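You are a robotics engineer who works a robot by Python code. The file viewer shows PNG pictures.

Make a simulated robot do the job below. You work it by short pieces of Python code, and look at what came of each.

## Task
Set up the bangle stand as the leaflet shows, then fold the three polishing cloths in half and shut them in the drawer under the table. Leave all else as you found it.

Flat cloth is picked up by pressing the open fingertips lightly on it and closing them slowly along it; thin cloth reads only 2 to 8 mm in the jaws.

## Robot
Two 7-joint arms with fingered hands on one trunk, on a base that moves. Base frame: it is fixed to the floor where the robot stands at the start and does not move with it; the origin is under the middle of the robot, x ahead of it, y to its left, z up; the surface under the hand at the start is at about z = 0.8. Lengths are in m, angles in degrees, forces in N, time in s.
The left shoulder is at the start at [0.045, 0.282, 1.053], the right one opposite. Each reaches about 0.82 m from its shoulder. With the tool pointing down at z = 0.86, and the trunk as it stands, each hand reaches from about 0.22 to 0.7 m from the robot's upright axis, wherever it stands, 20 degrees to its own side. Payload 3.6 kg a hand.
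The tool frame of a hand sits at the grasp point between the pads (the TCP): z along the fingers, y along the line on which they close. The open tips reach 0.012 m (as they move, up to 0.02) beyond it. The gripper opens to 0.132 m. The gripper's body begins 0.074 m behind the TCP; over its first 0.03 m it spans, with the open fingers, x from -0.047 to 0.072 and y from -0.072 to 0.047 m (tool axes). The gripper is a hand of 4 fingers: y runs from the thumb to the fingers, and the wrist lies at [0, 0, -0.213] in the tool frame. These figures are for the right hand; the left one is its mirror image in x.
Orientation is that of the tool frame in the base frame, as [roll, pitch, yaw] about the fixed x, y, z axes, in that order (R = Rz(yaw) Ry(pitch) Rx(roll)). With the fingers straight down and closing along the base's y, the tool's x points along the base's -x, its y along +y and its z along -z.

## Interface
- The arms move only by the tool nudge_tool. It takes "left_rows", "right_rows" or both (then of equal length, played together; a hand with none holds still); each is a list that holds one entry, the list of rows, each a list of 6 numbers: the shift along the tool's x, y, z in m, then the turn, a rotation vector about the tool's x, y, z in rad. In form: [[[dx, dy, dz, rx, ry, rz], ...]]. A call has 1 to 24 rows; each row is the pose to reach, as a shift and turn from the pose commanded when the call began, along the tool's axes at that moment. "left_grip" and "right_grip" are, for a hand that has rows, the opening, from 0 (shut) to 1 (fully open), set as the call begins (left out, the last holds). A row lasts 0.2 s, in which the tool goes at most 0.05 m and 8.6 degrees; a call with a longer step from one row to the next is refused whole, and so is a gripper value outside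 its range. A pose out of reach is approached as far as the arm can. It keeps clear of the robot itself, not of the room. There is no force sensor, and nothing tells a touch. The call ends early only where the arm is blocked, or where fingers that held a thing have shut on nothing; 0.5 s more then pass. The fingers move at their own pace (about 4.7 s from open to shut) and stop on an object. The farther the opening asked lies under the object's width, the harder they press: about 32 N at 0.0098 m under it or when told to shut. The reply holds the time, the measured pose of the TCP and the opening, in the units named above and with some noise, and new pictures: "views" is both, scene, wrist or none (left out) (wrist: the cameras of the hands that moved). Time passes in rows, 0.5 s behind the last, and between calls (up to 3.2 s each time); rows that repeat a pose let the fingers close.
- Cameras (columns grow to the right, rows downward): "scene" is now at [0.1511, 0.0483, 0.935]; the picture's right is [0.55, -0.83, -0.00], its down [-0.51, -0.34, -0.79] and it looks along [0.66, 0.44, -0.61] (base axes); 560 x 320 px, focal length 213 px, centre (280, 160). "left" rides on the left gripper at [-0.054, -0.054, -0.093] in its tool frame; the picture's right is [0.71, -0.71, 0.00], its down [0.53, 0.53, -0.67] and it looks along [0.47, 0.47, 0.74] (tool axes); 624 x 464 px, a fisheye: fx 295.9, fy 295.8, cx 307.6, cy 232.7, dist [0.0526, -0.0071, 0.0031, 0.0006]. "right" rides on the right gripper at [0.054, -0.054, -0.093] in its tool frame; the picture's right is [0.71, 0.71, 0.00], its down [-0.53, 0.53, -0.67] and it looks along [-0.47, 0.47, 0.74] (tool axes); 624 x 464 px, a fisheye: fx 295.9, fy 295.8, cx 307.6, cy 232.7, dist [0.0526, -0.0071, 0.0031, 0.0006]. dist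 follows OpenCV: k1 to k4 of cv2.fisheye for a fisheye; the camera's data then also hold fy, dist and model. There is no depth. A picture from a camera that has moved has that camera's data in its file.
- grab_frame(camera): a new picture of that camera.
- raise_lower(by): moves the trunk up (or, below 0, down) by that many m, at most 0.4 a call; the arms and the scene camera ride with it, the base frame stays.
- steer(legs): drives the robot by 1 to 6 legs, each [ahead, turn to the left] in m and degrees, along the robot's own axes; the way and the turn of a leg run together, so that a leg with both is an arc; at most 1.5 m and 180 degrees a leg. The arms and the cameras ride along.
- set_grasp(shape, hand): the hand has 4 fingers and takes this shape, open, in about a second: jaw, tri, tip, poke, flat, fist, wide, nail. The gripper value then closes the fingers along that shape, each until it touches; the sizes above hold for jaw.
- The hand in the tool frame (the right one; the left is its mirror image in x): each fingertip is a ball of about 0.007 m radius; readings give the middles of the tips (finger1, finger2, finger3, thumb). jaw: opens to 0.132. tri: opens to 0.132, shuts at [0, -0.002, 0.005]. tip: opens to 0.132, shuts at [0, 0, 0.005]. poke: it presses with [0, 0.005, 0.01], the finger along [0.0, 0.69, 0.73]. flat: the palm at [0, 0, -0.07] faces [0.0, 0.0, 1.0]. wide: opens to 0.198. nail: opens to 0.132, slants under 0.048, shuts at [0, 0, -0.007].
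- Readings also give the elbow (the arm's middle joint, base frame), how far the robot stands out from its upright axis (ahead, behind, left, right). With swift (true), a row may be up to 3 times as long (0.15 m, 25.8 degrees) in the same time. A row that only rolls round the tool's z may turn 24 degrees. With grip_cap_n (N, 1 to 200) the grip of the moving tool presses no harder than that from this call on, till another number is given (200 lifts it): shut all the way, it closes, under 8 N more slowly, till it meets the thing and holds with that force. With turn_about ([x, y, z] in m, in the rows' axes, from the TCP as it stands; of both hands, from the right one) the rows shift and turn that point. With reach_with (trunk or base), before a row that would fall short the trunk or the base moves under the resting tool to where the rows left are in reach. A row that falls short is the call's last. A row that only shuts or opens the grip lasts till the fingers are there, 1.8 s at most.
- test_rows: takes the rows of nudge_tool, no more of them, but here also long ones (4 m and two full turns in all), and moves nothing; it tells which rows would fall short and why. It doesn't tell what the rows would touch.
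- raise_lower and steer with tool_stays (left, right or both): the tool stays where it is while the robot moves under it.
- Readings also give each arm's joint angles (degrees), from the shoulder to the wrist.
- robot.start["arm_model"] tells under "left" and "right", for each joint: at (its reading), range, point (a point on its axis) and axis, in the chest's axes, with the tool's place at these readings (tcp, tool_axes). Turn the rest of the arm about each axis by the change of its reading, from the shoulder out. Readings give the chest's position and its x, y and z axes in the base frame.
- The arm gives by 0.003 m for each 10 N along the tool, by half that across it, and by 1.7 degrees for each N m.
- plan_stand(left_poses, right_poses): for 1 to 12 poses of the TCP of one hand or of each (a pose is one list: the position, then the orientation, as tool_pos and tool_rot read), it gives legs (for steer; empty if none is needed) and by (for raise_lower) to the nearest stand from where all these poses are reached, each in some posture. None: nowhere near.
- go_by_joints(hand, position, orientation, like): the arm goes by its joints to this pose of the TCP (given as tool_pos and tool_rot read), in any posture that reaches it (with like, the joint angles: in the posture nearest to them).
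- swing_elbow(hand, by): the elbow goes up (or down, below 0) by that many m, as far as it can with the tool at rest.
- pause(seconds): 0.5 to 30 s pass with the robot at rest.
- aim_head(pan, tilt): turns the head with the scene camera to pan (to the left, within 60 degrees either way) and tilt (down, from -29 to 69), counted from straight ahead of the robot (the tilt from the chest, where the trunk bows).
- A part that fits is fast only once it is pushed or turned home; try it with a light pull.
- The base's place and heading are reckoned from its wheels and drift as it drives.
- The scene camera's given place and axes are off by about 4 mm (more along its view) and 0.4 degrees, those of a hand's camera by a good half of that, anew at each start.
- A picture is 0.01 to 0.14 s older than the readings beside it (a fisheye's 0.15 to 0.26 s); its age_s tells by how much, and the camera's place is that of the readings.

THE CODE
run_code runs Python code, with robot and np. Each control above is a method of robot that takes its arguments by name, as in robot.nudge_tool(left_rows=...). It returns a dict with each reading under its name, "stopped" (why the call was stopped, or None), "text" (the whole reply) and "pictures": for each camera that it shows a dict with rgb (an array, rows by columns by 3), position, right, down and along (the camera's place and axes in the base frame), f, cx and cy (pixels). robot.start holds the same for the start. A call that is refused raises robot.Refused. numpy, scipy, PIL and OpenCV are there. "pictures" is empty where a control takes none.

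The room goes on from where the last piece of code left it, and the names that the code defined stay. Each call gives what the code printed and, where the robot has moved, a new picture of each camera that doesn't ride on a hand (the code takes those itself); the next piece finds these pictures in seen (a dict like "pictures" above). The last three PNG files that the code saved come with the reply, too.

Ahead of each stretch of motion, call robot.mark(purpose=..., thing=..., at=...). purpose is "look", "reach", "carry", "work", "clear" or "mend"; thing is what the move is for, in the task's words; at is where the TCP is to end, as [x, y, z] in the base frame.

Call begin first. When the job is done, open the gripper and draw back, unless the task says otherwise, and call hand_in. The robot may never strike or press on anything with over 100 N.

Request:
begin()

```text
The code runs in /workdir/runs/start0.
clock: 0.0
left_tool_pos: [0.338, 0.4181, 0.9297]
left_tool_rot: [-180.0, 0.1, -179.6]
left_grip_width: 0.1318
left_shape: jaw
left_fingertips: [[-0.0732, 0.0005, 0.0051], [-0.0007, 0.0736, 0.0055], [0.0736, 0.0, 0.0053], [-0.0003, -0.0728, 0.0054]]
left_joint angles: [28.2, 95.2, -7.8, 123.9, 103.4, -98.7, 132.3]
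left_elbow: [0.1071, 0.587, 1.0939]
right_tool_pos: [0.4161, 0.0279, 0.9369]
right_tool_rot: [-179.7, -0.4, 179.7]
right_grip_width: 0.1318
right_shape: jaw
right_fingertips: [[0.0722, 0.0006, 0.0048], [-0.0004, 0.0719, 0.0048], [-0.0724, 0.0006, 0.005], [-0.0005, -0.0725, 0.0045]]
right_joint angles: [100.7, 21.8, -67.1, 86.3, 97.2, -97.0, -3.9]
right_elbow: [0.3669, -0.2529, 1.115]
trunk travel left (down, up): [-0.329, 0.347]
robot x, y, heading: [-0.0019, -0.0013, -0.3]
stands out: [0.5, 0.25, 0.66, 0.34]
chest position: [0.0167, -0.0, 1.0514]
chest axes: [[0.9971, 0.0, -0.0763], [0.0, 1.0, -0.0001], [0.0763, 0.0001, 0.9971]]
head pan, tilt: [33.5, 37.8]
at 0 s; pictures: scene
```

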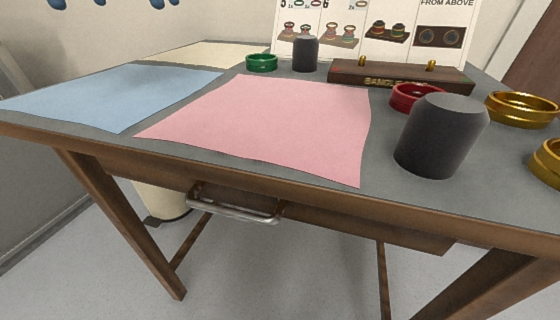

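```python
import numpy as np, cv2, json
from PIL import Image
print(robot.start.keys())
print(robot.start['text'] if 'text' in robot.start else '')
print(json.dumps(robot.start['arm_model'],default=str))
def save(p,name,scale=1):
    im=Image.fromarray(p['rgb'])
    if scale!=1: im=im.resize((int(im.width*scale),int(im.height*scale)),Image.LANCZOS)
    im.save(name)
P={}
for c in ['scene','left','right']:
    r=robot.grab_frame(camera=c)
    p=r['pictures'][c]; P[c]=p
    print(c,{k:v for k,v in p.items() if k!='rgb'})
    save(p,c+'0.png',2)
```

```text
dict_keys(['stopped', 'text', 'clock', 'left_tool_pos', 'left_tool_rot', 'left_grip_width', 'left_shape', 'left_fingertips', 'left_joint angles', 'left_elbow', 'right_tool_pos', 'right_tool_rot', 'right_grip_width', 'right_shape', 'right_fingertips', 'right_joint angles', 'right_elbow', 'trunk travel left (down, up)', 'robot x, y, heading', 'stands out', 'chest position', 'chest axes', 'head pan, tilt', 'pictures', 'arm_model'])
clock: 0.0
left_tool_pos: [0.338, 0.4181, 0.9297]
left_tool_rot: [-180.0, 0.1, -179.6]
left_grip_width: 0.1318
left_shape: jaw
left_fingertips: [[-0.0732, 0.0005, 0.0051], [-0.0007, 0.0736, 0.0055], [0.0736, 0.0, 0.0053], [-0.0003, -0.0728, 0.0054]]
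left_joint angles: [28.2, 95.2, -7.8, 123.9, 103.4, -98.7, 132.3]
left_elbow: [0.1071, 0.587, 1.0939]
right_tool_pos: [0.4161, 0.0279, 0.9369]
right_tool_rot: [-179.7, -0.4, 179.7]
right_grip_width: 0.1318
right_shape: jaw
right_fingertips: [[0.0722, 0.0006, 0.0048], [-0.0004, 0.0719, 0.0048], [-0.0724, 0.0006, 0.005], [-0.0005, -0.0725, 0.0045]]
right_joint angles: [100.7, 21.8, -67.1, 86.3, 97.2, -97.0, -3.9]
right_elbow: [0.3669, -0.2529, 1.115]
trunk travel left (down, up): [-0.329, 0.347]
robot x, y, heading: [-0.0019, -0.0013, -0.3]
stands out: [0.5, 0.25, 0.66, 0.34]
chest position: [0.0167, -0.0, 1.0514]
chest axes: [[0.9971, 0.0, -0.0763], [0.0, 1.0, -0.0001], [0.0763, 0.0001, 0.9971]]
head pan, tilt: [33.5, 37.8]
{"left": {"at": [28.17, 95.16, -7.77, 123.92, 103.37, -98.66, 132.34], "range": [[-66.0, 170.0], [-23.0, 147.0], [-147.0, 147.0], [2.0, 144.0], [-164.0, 164.0], [-115.0, 115.0], [-172.0, 172.0]], "point": [[0.019, 0.2145, 0.0015], [0.0285, 0.2818, 0.0037], [0.0377, 0.3744, 0.0144], [0.0865, 0.5865, 0.0488], [0.1706, 0.5474, 0.0761], [0.3118, 0.4181, 0.117], [0.3162, 0.4181, 0.0621]], "axis": [[0.0003, -0.9553, -0.2956], [0.8811, -0.1396, 0.4518], [-0.0983, -0.9886, -0.1136], [0.3391, 0.0741, -0.9378], [-0.7215, 0.6602, -0.2087], [-0.6657, -0.7443, -0.053], [-0.0795, 0.0002, 0.9968]], "slides": [false, false, false, false, false, false, false], "tcp": [0.3288, 0.4181, -0.0953], "tool_axes": [[-0.9968, -0.0077, -0.0795], [-0.0076, 1.0, -0.0008], [0.0795, -0.0002, -0.9968]]}, "right": {"at": [100.7, 21.78, -67.08, 86.29, 97.21, -96.97, -3.87], "range": [[-66.0, 170.0], [-23.0, 147.0], [-147.0, 147.0], [2.0, 144.0], [-164.0, 164.0], [-115.0, 115.0], [-172.0, 172.0]], "point": [[0.019, -0.2146, 0.0014], [0.0387, -0.2756, 0.0242], [0.1304, -0.2777, 0.0431],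 [0.3443, -0.2535, 0.0901], [0.3786, -0.1647, 0.1069], [0.3911, 0.0293, 0.1304], [0.3949, 0.029, 0.0756]], "axis": [[-0.0002, -0.9554, 0.2955], [0.1864, -0.2903, -0.9386], [0.9793, -0.0219, 0.2012], [-0.2024, -0.1052, 0.9736], [0.0635, 0.9907, 0.1203], [0.9949, -0.0723, 0.0701], [0.0699, -0.0058, -0.9975]], "slides": [false, false, false, false, false, false, false], "tcp": [0.406, 0.0281, -0.0819], "tool_axes": [[-0.9975, 0.0048, -0.0699], [0.0052, 1.0, -0.0055], [0.0699, -0.0058, -0.9975]]}}
scene {'position': array([0.1511, 0.0483, 0.935 ]), 'right': array([ 5.517e-01, -8.340e-01, -4.000e-04]), 'down': array([-0.5119, -0.3382, -0.7897]), 'along': array([ 0.6585,  0.4359, -0.6135]), 'f': 212.6, 'cx': 280.0, 'cy': 160.0, 'age_s': 0.045}
left {'position': array([0.391 , 0.3651, 1.0229]), 'right': array([-0.7018, -0.7124, -0.001 ]), 'down': array([-0.5315,  0.5227,  0.6665]), 'along': array([-0.4743,  0.4682, -0.7455]), 'f': 295.9, 'cx': 307.6, 'cy': 232.7, 'fy': 295.8, 'dist': array([ 0.0526, -0.0071,  0.0031,  0.0006]), 'model': 'fisheye', 'age_s': 0.219}
right {'position': array([ 0.3626, -0.0241,  1.0311]), 'right': array([-7.036e-01,  7.106e-01,  2.000e-04]), 'down': array([0.5335, 0.5279, 0.6609]), 'along': array([ 0.4695,  0.4651, -0.7505]), 'f': 295.9, 'cx': 307.6, 'cy': 232.7, 'fy': 295.8, 'dist': array([ 0.0526, -0.0071,  0.0031,  0.0006]), 'model': 'fisheye', 'age_s': 0.232}
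at 0 s; pictures: scene0.png, left0.png, right0.png
```

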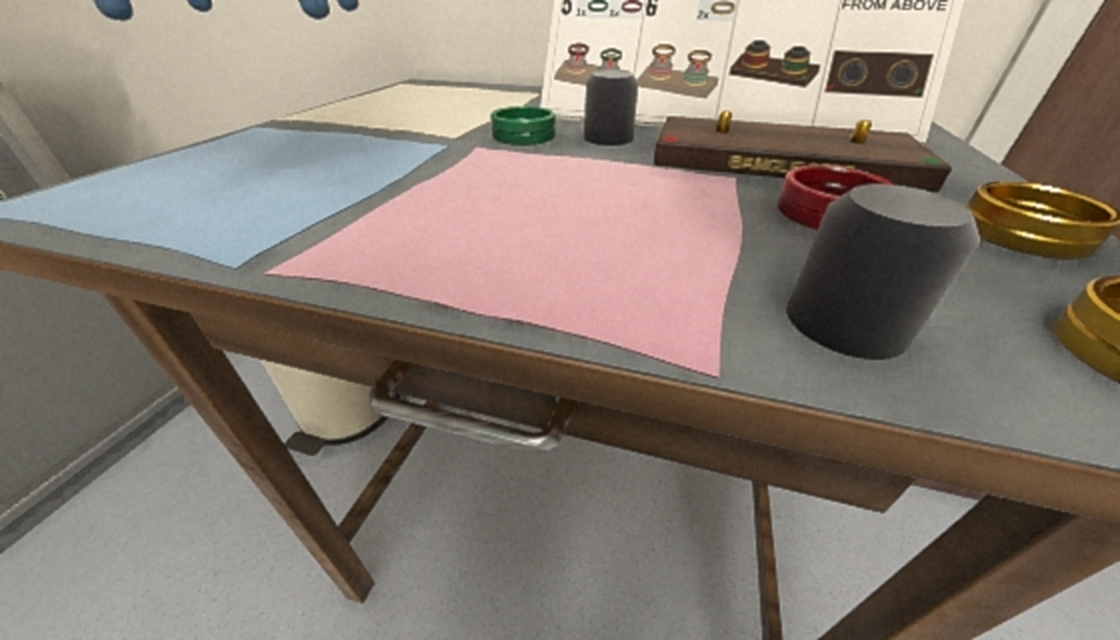

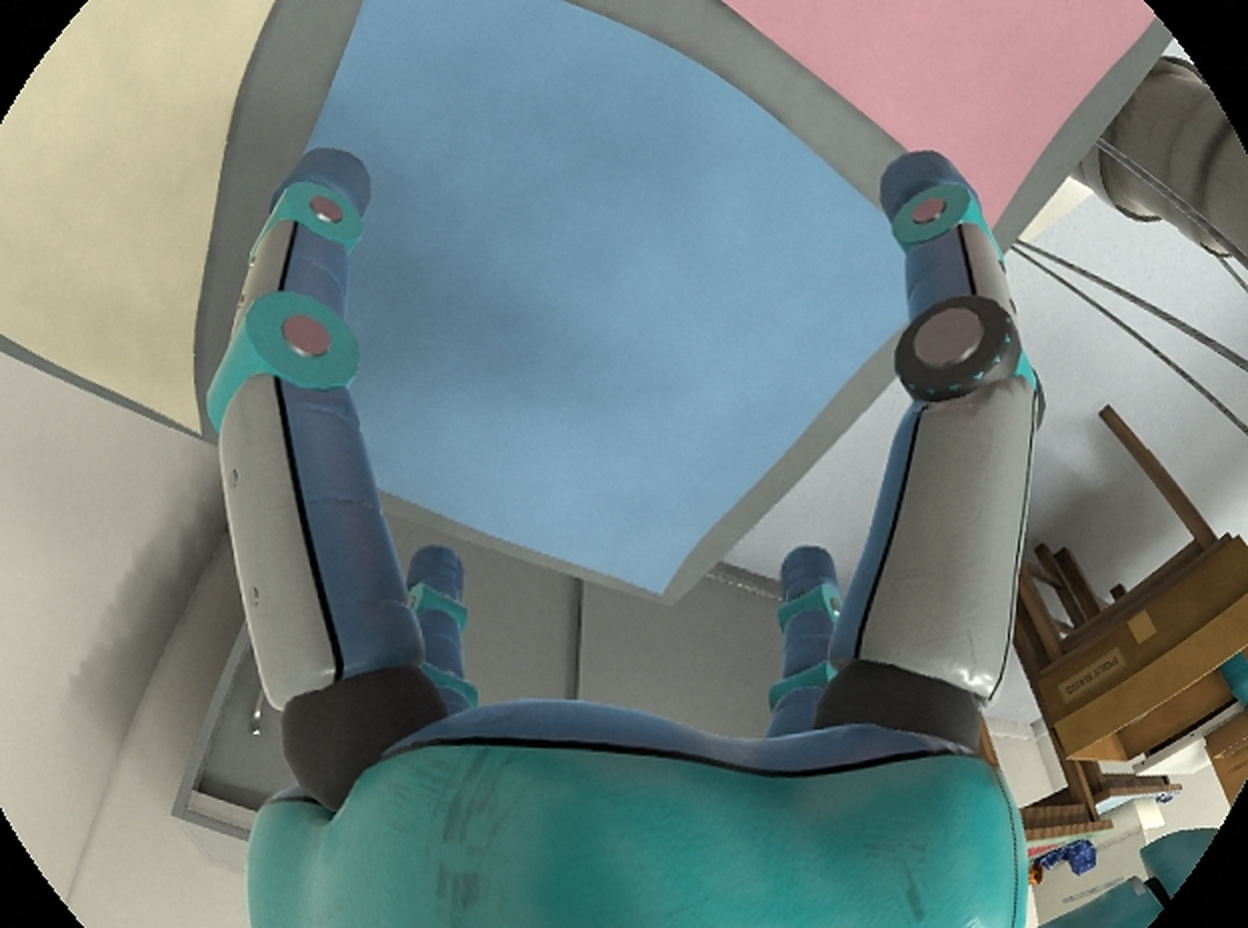

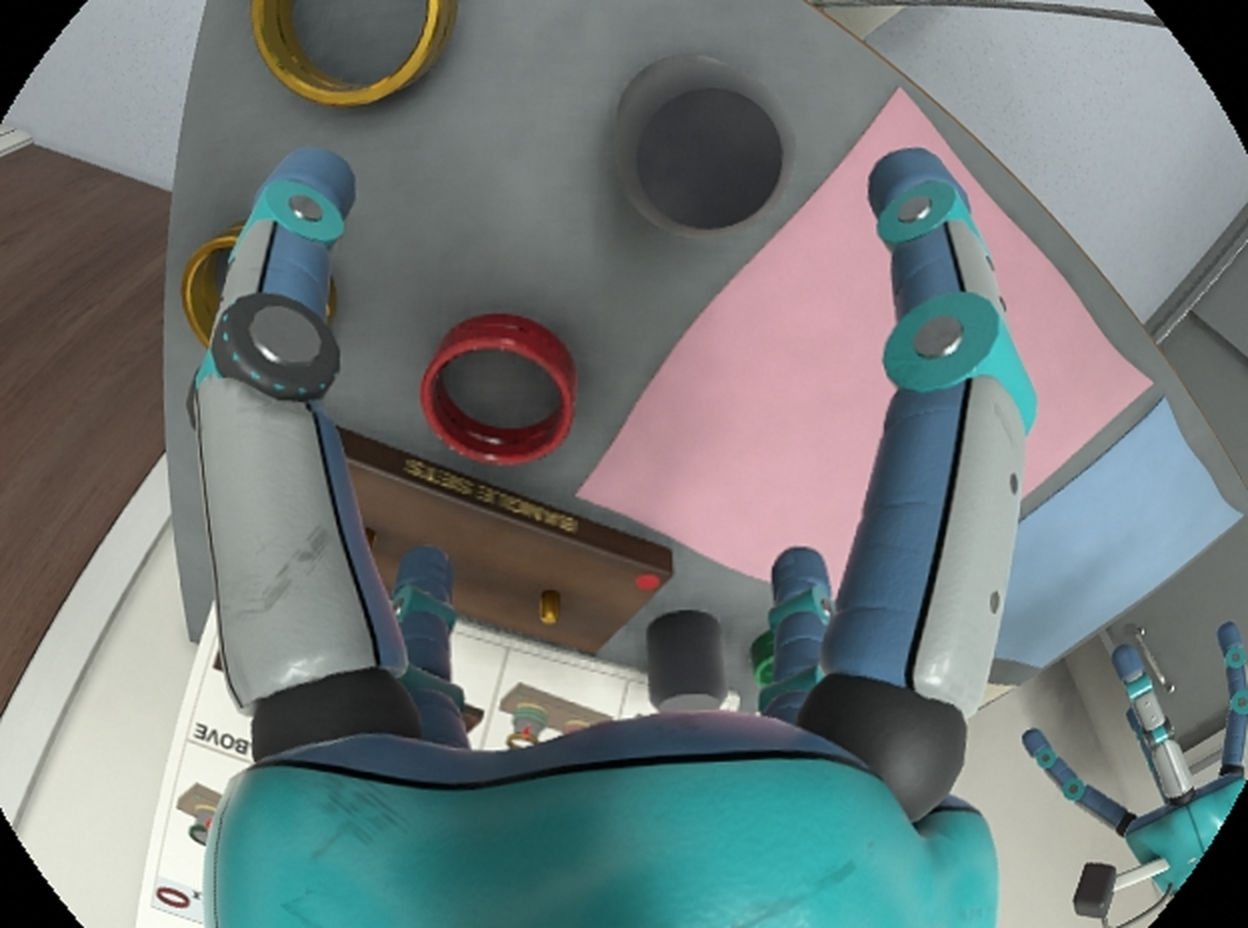

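```python
robot.mark(purpose="look",thing="leaflet",at=[0.4161,0.0279,0.9369])
r=robot.aim_head(pan=12,tilt=5)
p=r['pictures']['scene'];P['s1']=p
print({k:v for k,v in p.items() if k!='rgb'})
save(p,'s1.png',3)
```

```text
{'position': array([0.1693, 0.0194, 0.9882]), 'right': array([ 2.084e-01, -9.780e-01, -1.000e-04]), 'down': array([-0.0853, -0.018 , -0.9962]), 'along': array([ 0.9743,  0.2076, -0.0872]), 'f': 212.6, 'cx': 280.0, 'cy': 160.0, 'age_s': 0.03}
at 1 s; pictures: scene, s1.png
```

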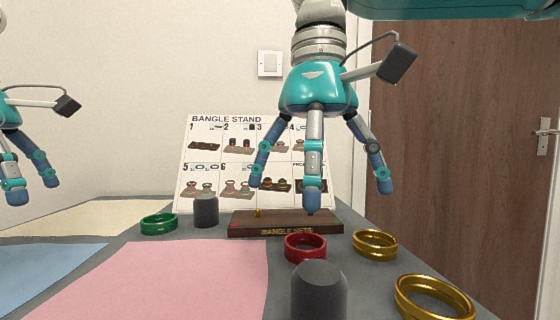

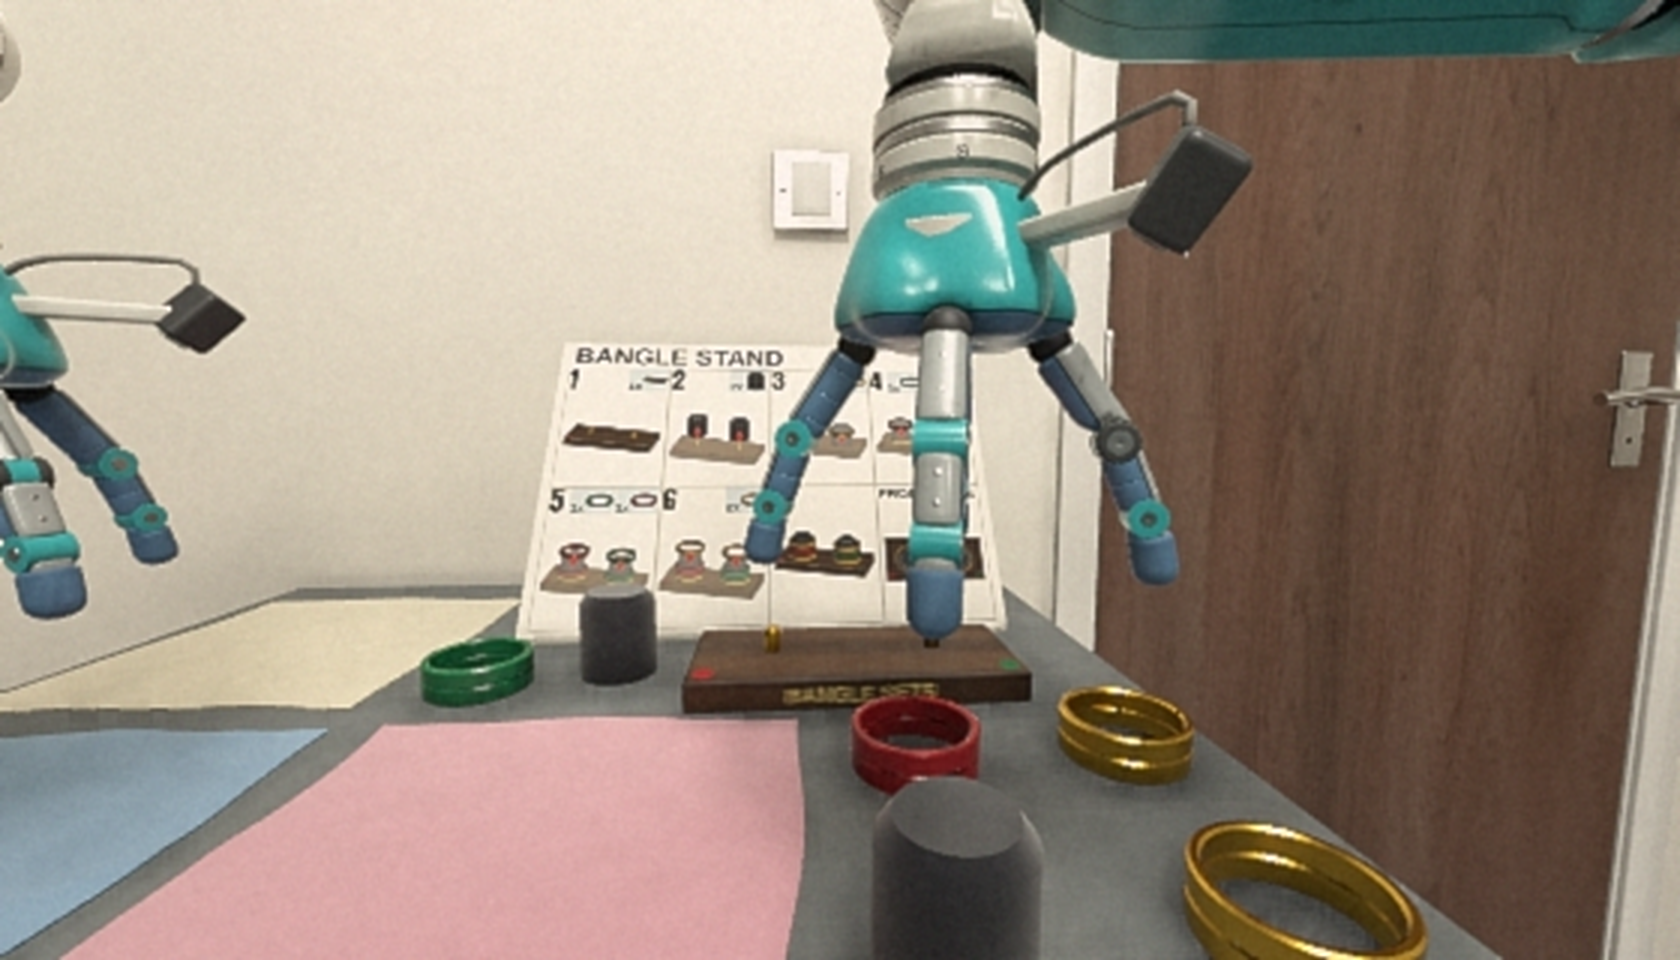

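```python
from scipy.spatial.transform import Rotation as Rot
def proj(p,X):
    X=np.asarray(X,float); d=X-p['position']
    x=d@p['right'];y=d@p['down'];z=d@p['along']
    if p.get('model')=='fisheye':
        r=np.hypot(x,y); th=np.arctan2(r,z); k=p['dist']
        td=th*(1+k[0]*th**2+k[1]*th**4+k[2]*th**6+k[3]*th**8)
        s=td/np.maximum(r,1e-9)
        return np.stack([p['cx']+p['f']*x*s,p['cy']+p['fy']*y*s],-1)
    z=np.where(z>1e-3,z,np.nan)
    return np.stack([p['cx']+p['f']*x/z,p['cy']+p['f']*y/z],-1)
def ray(p,u,v):
    if p.get('model')=='fisheye':
        a=(u-p['cx'])/p['f'];b=(v-p['cy'])/p['fy'];td=np.hypot(a,b);th=td;k=p['dist']
        for i in range(20): th=td/(1+k[0]*th**2+k[1]*th**4+k[2]*th**6+k[3]*th**8)
        d=np.array([np.sin(th)*a/max(td,1e-9),np.sin(th)*b/max(td,1e-9),np.cos(th)])
    else:
        d=np.array([(u-p['cx'])/p['f'],(v-p['cy'])/p['f'],1.])
    w=d[0]*p['right']+d[1]*p['down']+d[2]*p['along']
    return w/np.linalg.norm(w)
def onz(p,u,v,z):
    d=ray(p,u,v);return p['position']+d*(z-p['position'][2])/d[2]
def tri(obs):
    A=np.zeros((3,3));b=np.zeros(3)
    for p,u,v in obs:
        d=ray(p,u,v);M=np.eye(3)-np.outer(d,d);A+=M;b+=M@p['position']
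    X=np.linalg.solve(A,b)
    return X,[np.round(proj(p,X)-[u,v],1).tolist() for p,u,v in obs]
def ortho(p,z,x0,x1,y0,y1,res=0.001,grid=0.05):
    xs=np.arange(x1,x0,-res);ys=np.arange(y1,y0,-res)
    X,Y=np.meshgrid(xs,ys,indexing='ij')
    uv=proj(p,np.stack([X,Y,np.full_like(X,z)],-1)); uv=np.nan_to_num(uv,nan=-1).astype(np.float32)
    im=cv2.remap(p['rgb'],uv[...,0],uv[...,1],cv2.INTER_CUBIC)
    if grid:
        ov=im.copy()
        for x in np.arange(np.ceil(x0/grid)*grid,x1,grid):
            r=int(round((x1-x)/res));cv2.line(ov,(0,r),(im.shape[1],r),(255,255,0),1)
        for y in np.arange(np.ceil(y0/grid)*grid,y1,grid):
            c=int(round((y1-y)/res));cv2.line(ov,(c,0),(c,im.shape[0]),(255,255,0),1)
        im=cv2.addWeighted(im,0.7,ov,0.3,0)
        for x in np.arange(np.ceil(x0/grid)*grid,x1,grid):
            r=int(round((x1-x)/res));cv2.putText(im,'%.2f'%x,(2,r-2),0,0.4,(255,255,255),1)
        for y in np.arange(np.ceil(y0/grid)*grid,y1,grid):
            c=int(round((y1-y)/res));cv2.putText(im,'%.2f'%y,(c+2,12),0,0.4,(255,255,255),1)
    return im
def crop(p,u0,v0,u1,v1,s,name=None):
    im=cv2.resize(p['rgb'][v0:v1,u0:u1],None,fx=s,fy=s,interpolation=cv2.INTER_CUBIC)
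    if name: Image.fromarray(im).save(name)
    return im
def avg(cam,n=6):
    ps=[robot.grab_frame(camera=cam)['pictures'][cam] for i in range(n)]
    p=dict(ps[-1]);p['rgb']=np.mean([q['rgb'].astype(float) for q in ps],0).round().astype(np.uint8)
    for k in ['position','right','down','along']: p[k]=np.mean([q[k] for q in ps],0)
    return p
np.set_printoptions(precision=4,suppress=True)
h=lambda a:a/2-0.25
# pink corners
print(tri([(P['scene'],h(719),h(375)),(P['right'],h(900),h(87))]))
print(tri([(P['scene'],h(266),h(273)),(P['right'],h(1153),h(383))]))
print(tri([(P['scene'],h(736),h(178)),(P['right'],h(576),h(495)),(P['s1'],797/3-.33,719/3-.33)]))
print('reddot',tri([(P['scene'],h(670),h(138)),(P['right'],h(648),h(582)),(P['s1'],703/3-.33,673/3-.33)]))
print('blue',tri([(P['scene'],h(236),h(267)),(P['right'],h(1165),h(398))]))
P['s1']=avg('scene',8)
P['right']=avg('right',4);P['left']=avg('left',4)
Image.fromarray(ortho(P['right'],0.8,0.2,0.8,-0.25,0.5,0.0007)).save('o1.png')
Image.fromarray(ortho(P['left'],0.8,0.15,0.85,0.0,0.75,0.0007)).save('o2.png')
crop(P['s1'],165,105,345,225,8,'c1.png')
```

```text
(array([0.2972, 0.0617, 0.8035]), [[1.6, 1.3], [1.1, 1.9]])
(array([0.234 , 0.3039, 0.8025]), [[3.4, 2.9], [2.8, 2.4]])
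(array([0.5345, 0.1213, 0.8066]), [[0.5, 1.2], [3.4, 4.2], [1.9, 0.7]])
reddot (array([0.5431, 0.187 , 0.8266]), [[0.8, 1.8], [3.7, 4.9], [1.8, 0.9]])
blue (array([0.2275, 0.3239, 0.8031]), [[3.6, 2.9], [2.7, 2.3]])
at 1 s; pictures: o1.png, o2.png, c1.png
```

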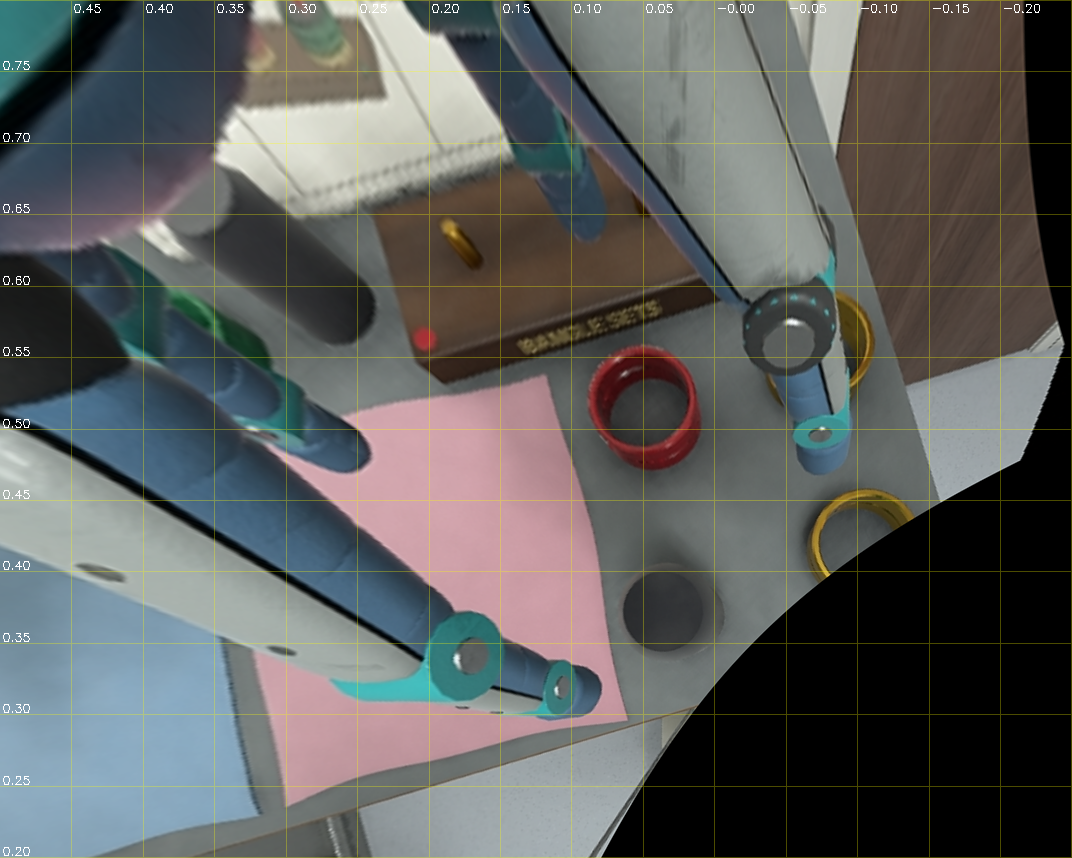

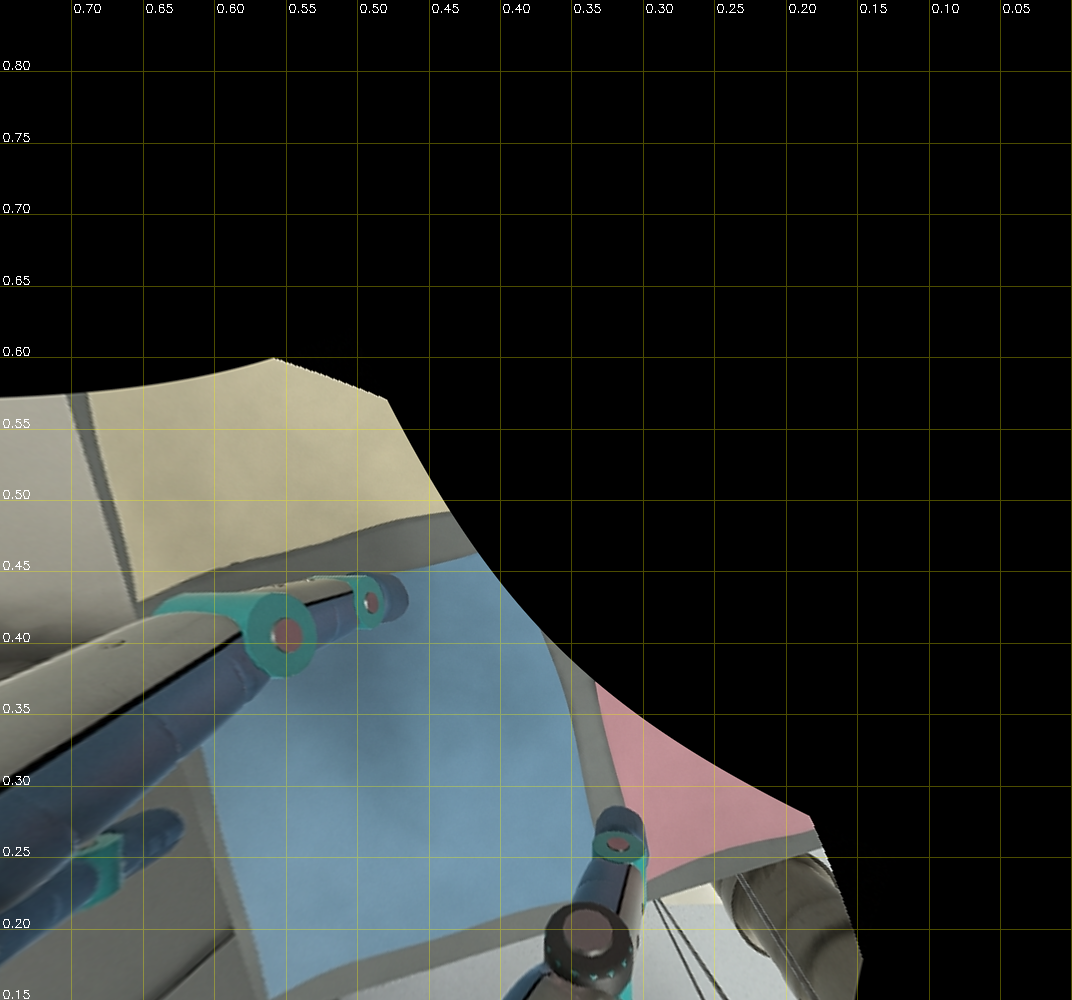

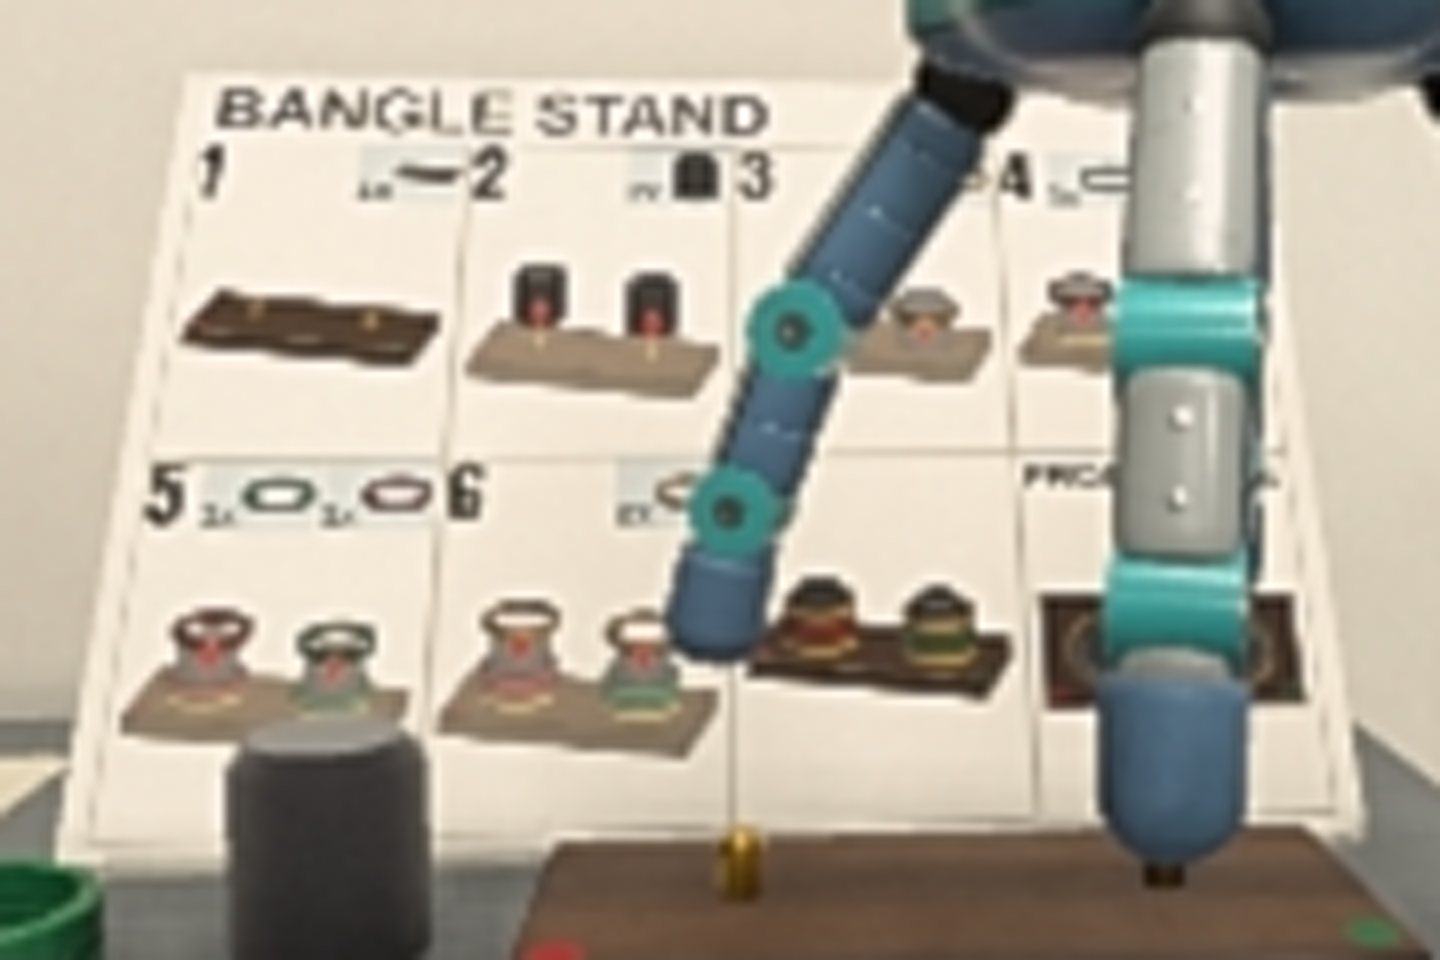

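```python
S0=P['scene'];S1=P['s1'];R0=P['right'];L0=P['left']
t=lambda a:a/3-1/3
print('pegL top',tri([(S0,h(725),h(112)),(R0,h(549),h(621)),(S1,t(772),t(626))]))
print('pegL base',tri([(S0,h(723),h(131)),(R0,h(550),h(596)),(S1,t(772),t(651))]))
for n,(u,v) in dict(pegR=(860,142),gdot=(932,160),rdot=(670,138),pegL=(723,131)).items(): print(n,onz(S0,h(u),h(v),0.825))
for n,(u,v) in dict(pegR=(931,646),gdot=(1010,664),rdot=(703,673),pegL=(772,651)).items(): print(n,onz(S1,t(u),t(v),0.825))
print('postA top',tri([(S0,h(908),h(207)),(R0,h(709),h(158)),(S1,t(958),t(818))]))
print('postB top',tri([(S0,h(613),h(74)),(S1,t(618),t(592))]))
dn=[180,0,194]
L=[[0.585,0.26,0.86]+dn,[0.595,0.15,0.92]+dn,[0.55,0.34,0.82]+dn,[0.62,0.04,0.92]+dn]
R=[[0.372,0.03,0.86]+dn,[0.62,0.04,0.92]+dn,[0.595,0.15,0.92]+dn,[0.415,-0.105,0.82]+dn,[0.555,-0.075,0.82]+dn,[0.595,0.15,0.83]+dn]
r=robot.plan_stand(left_poses=L,right_poses=R);print(r['text'])
r=robot.plan_stand(right_poses=R+[[0.55,0.34,0.82]+dn,[0.585,0.26,0.86]+dn]);print(r['text'])
r=robot.test_rows(right_rows=[[[-0.2,0.01,0.02,0,0,0],[-0.18,0.12,0.02,0,0,0]]]);print(r['text'])
crop(L0,480,0,624,240,5,'c1.png')
crop(S0,60,130,500,320,3,'c2.png')
```

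```text
pegL top (array([0.5942, 0.1565, 0.8433]), [[0.7, 1.5], [3.7, 5.0], [1.7, 1.0]])
pegL base (array([0.5926, 0.155 , 0.8267]), [[0.2, 1.8], [3.9, 4.7], [2.3, 0.5]])
pegR [0.6429 0.0446 0.825 ]
gdot [ 0.6157 -0.0092  0.825 ]
rdot [0.5597 0.195  0.825 ]
pegL [0.6124 0.1609 0.825 ]
pegR [0.6337 0.0501 0.825 ]
gdot [ 0.609  -0.0054  0.825 ]
rdot [0.5503 0.1939 0.825 ]
pegL [0.5992 0.1622 0.825 ]
postA top (array([0.3692, 0.0209, 0.8627]), [[-0.8, 2.0], [3.3, 3.2], [2.5, -1.0]])
postB top (array([0.5618, 0.261 , 0.8727]), [[-0.2, -0.1], [0.2, 0.1]])
legs: None
by: None
legs: [[0.0, -90.0], [-0.225, 0.0], [0.0, 120.0]]
by: -0.2
right hand would fall short: row 1, 2 (row 1: the arm would meet the robot's body; short by 0.054 m and 0.0 degrees; no clear posture reaches the last pose from here; it does with the base 0.3 m ahead and 0.0 to the left and the trunk moved by -0.15; with reach_with the robot looks for a place from which the rows are in reach)
right fingertips at the last pose, as now bent (base frame): [[0.524, 0.147, 0.912], [0.596, 0.219, 0.911], [0.668, 0.147, 0.911], [0.595, 0.074, 0.912]]
at 1 s; pictures: scene, c1.png, c2.png
```

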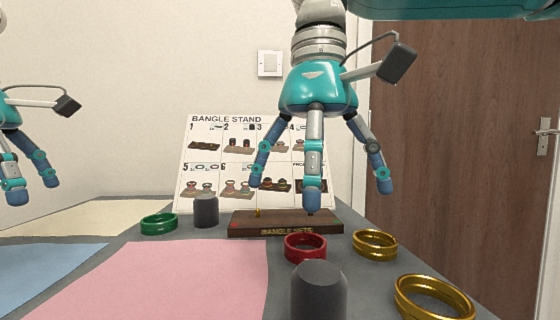

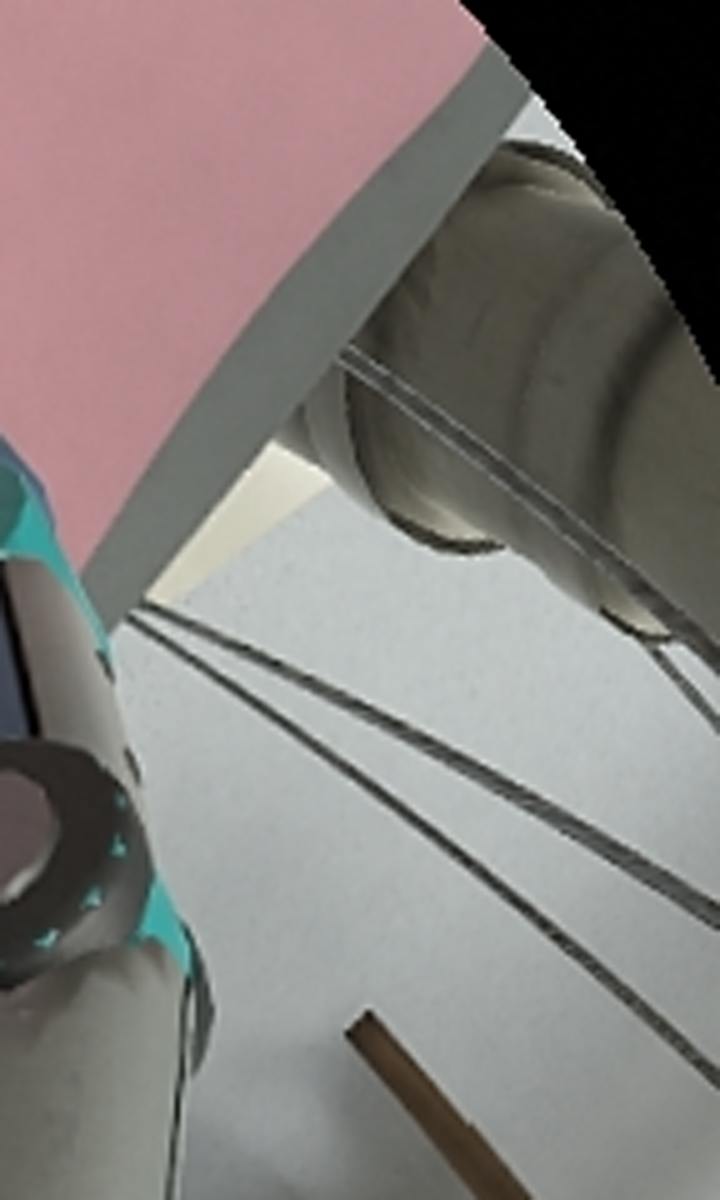

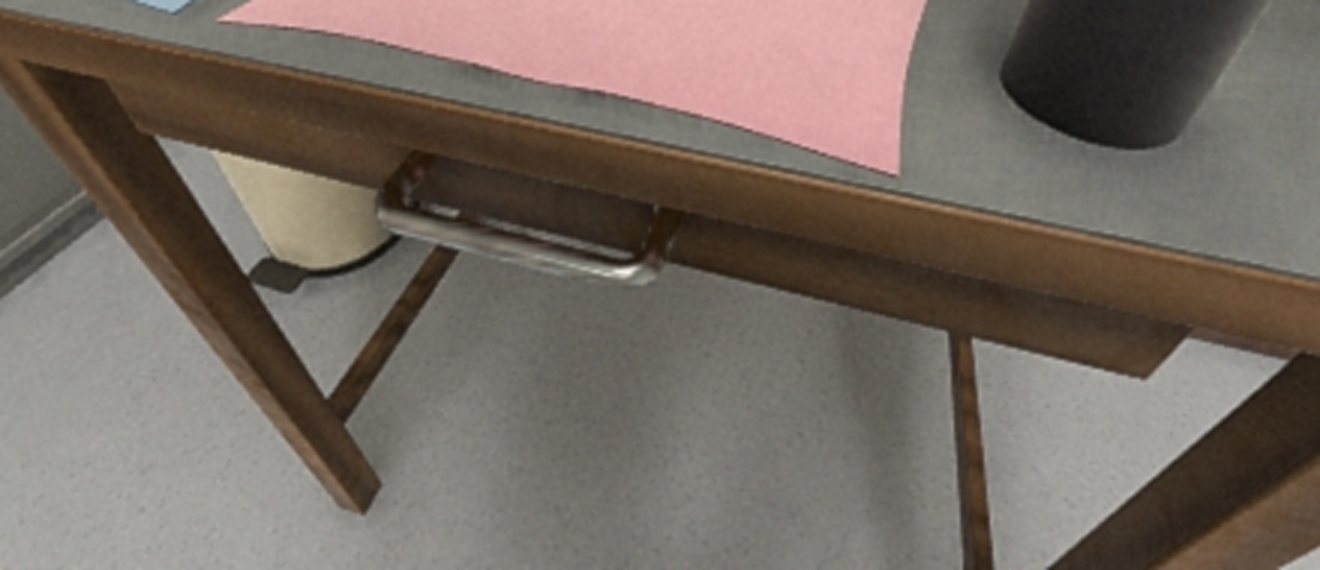

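```python
import time
ST=robot.start
def Rof(rot): return Rot.from_euler('xyz',rot,degrees=True).as_matrix()
def rel(p0,R0_,p,R):
    return list(R0_.T@(np.array(p)-p0))+list(Rot.from_matrix(R0_.T@R).as_rotvec())
def Rdown(yaw): return Rof([180,0,180+yaw])
p0=np.array(ST['right_tool_pos']);Rr=Rof(ST['right_tool_rot'])
t0=time.time()
for x,y in [(0.5,0.1),(0.55,0.0),(0.55,-0.1),(0.6,-0.1),(0.5,0.05),(0.45,0.1),(0.45,0.15),(0.62,-0.2),(0.65,-0.28),(0.3,-0.1),(0.3,0.0),(0.25,-0.25)]:
    r=robot.test_rows(right_rows=[[rel(p0,Rr,[x,y,0.83],Rdown(0))]]);print((x,y),r['text'].split('\n')[0])
print(time.time()-t0, r.keys())
```

```text
(0.5, 0.1) every row is in reach
(0.55, 0.0) every row is in reach
(0.55, -0.1) every row is in reach
(0.6, -0.1) every row is in reach
(0.5, 0.05) every row is in reach
(0.45, 0.1) every row is in reach
(0.45, 0.15) right hand would fall short: row 1 (row 1: the arm would meet the robot's body; short by 0.031 m and 0.0 degrees; no clear posture reaches the last pose from here; it does with the base 0.1 m ahead and 0.0 to the left and the trunk moved by -0.3; it does with the tool turned by [15.0, 0.0, 0.0] degrees about the base axes; with reach_with the robot looks for a place from which the rows are in reach)
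(0.62, -0.2) every row is in reach
(0.65, -0.28) every row is in reach
(0.3, -0.1) every row is in reach
(0.3, 0.0) every row is in reach
(0.25, -0.25) right hand would fall short: row 1 (row 1: joint 4 at its end (1 is at the shoulder); short by 0.067 m and 0.0 degrees; the last pose is in reach with the trunk moved by 0.1 m; with reach_with the robot looks for a place from which the rows are in reach)
0.9689831733703613 dict_keys(['stopped', 'text', 'right hand would fall short', 'right fingertips at the last pose, as now bent (base frame)', 'pictures'])
at 1 s; pictures: scene
```

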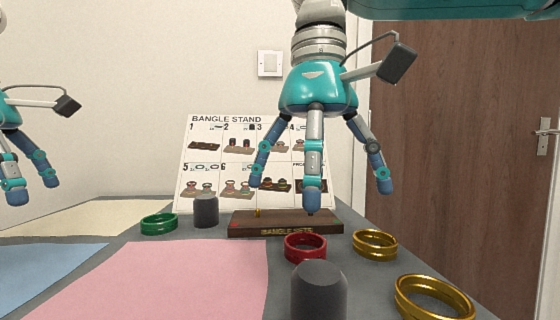

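```python
pl=np.array(ST['left_tool_pos']);Rl=Rof(ST['left_tool_rot'])
ys=np.arange(0.2,-0.61,-0.05)
for z in (0.82,0.93):
    print('right z',z,'ys',ys)
    for x in np.arange(0.7,0.19,-0.05):
        s=''
        for y in ys:
            r=robot.test_rows(right_rows=[[rel(p0,Rr,[x,y,z],Rdown(0))]]);T=r['text']
            s+=' o ' if 'every row' in T else (' B ' if "robot's body" in T else (' J ' if 'at its end' in T else ' . '))
        print('%.2f'%x,s)
```

```text
right z 0.82 ys [ 0.2   0.15  0.1   0.05  0.   -0.05 -0.1  -0.15 -0.2  -0.25 -0.3  -0.35
 -0.4  -0.45 -0.5  -0.55 -0.6 ]
0.70  B  B  B  B  B  .  .  .  .  .  .  .  .  .  .  .  . 
0.65  B  B  B  .  B  .  .  .  o  o  o  o  .  .  .  .  . 
0.60  B  B  B  B  .  o  o  o  o  o  o  o  o  o  o  .  . 
0.55  B  B  B  o  o  o  o  o  o  o  o  o  o  o  o  o  o 
0.50  B  B  o  o  o  o  o  o  o  o  o  o  o  o  o  o  o 
0.45  B  B  o  o  o  o  o  o  o  o  o  o  o  o  o  o  o 
0.40  B  B  o  o  o  o  o  o  o  o  o  o  o  o  o  o  o 
0.35  B  B  o  o  o  o  o  o  o  o  o  o  o  o  o  o  o 
0.30  B  B  o  o  o  o  o  o  o  o  o  o  o  o  o  o  o 
0.25  B  B  o  o  o  o  o  o  J  J  J  J  J  o  o  o  o 
0.20  B  B  o  o  B  o  J  J  J  J  J  J  J  J  J  o  o 
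right z 0.93 ys [ 0.2   0.15  0.1   0.05  0.   -0.05 -0.1  -0.15 -0.2  -0.25 -0.3  -0.35
 -0.4  -0.45 -0.5  -0.55 -0.6 ]
0.70  B  B  B  .  B  .  .  .  .  .  .  .  .  .  .  .  . 
0.65  B  B  B  .  .  .  .  .  o  o  o  o  .  .  .  .  . 
0.60  B  B  B  B  B  o  o  o  o  o  o  o  o  o  o  .  . 
0.55  B  B  B  o  o  o  o  o  o  o  o  o  o  o  o  o  o 
0.50  B  B  B  o  o  o  o  o  o  o  o  o  o  o  o  o  o 
0.45  B  B  o  o  o  o  o  o  o  o  o  o  o  o  o  o  o 
0.40  B  B  o  o  o  o  o  o  o  o  o  o  o  o  o  o  o 
0.35  B  B  o  o  o  o  o  o  o  o  o  o  o  o  o  o  o 
0.30  B  B  o  o  o  o  o  o  o  o  o  o  o  o  o  o  o 
0.25  B  B  o  o  o  o  o  o  J  J  J  J  o  o  o  o  o 
0.20  B  B  o  B  B  o  B  J  J  J  J  J  J  J  o  o  o
at 1 s; pictures: scene
```

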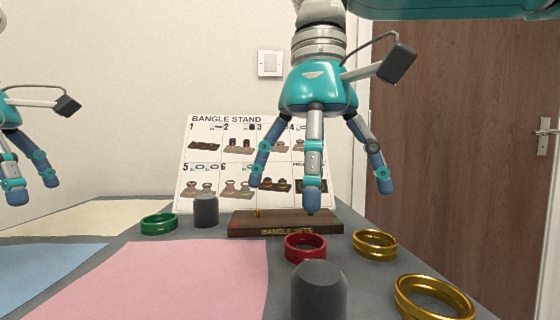

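```python
robot.mark(purpose="look",thing="gap to the table and drawer handle",at=[0.4161,0.0279,0.9369])
r=robot.aim_head(pan=12,tilt=69)
P['s2']=avg('scene',4);p=P['s2']
print({k:v for k,v in p.items() if k!='rgb'})
save(p,'s1.png',2.5)
Image.fromarray(ortho(p,0.8,0.0,0.6,-0.4,0.5,0.0008)).save('o1.png')
```

```text
{'position': array([0.1334, 0.0118, 0.8953]), 'right': array([ 0.2083, -0.9781, -0.0001]), 'down': array([-0.9117, -0.1942, -0.3622]), 'along': array([ 0.3542,  0.0756, -0.9321]), 'f': 212.6, 'cx': 280.0, 'cy': 160.0, 'age_s': 0.043}
at 3 s; pictures: scene, s1.png, o1.png
```

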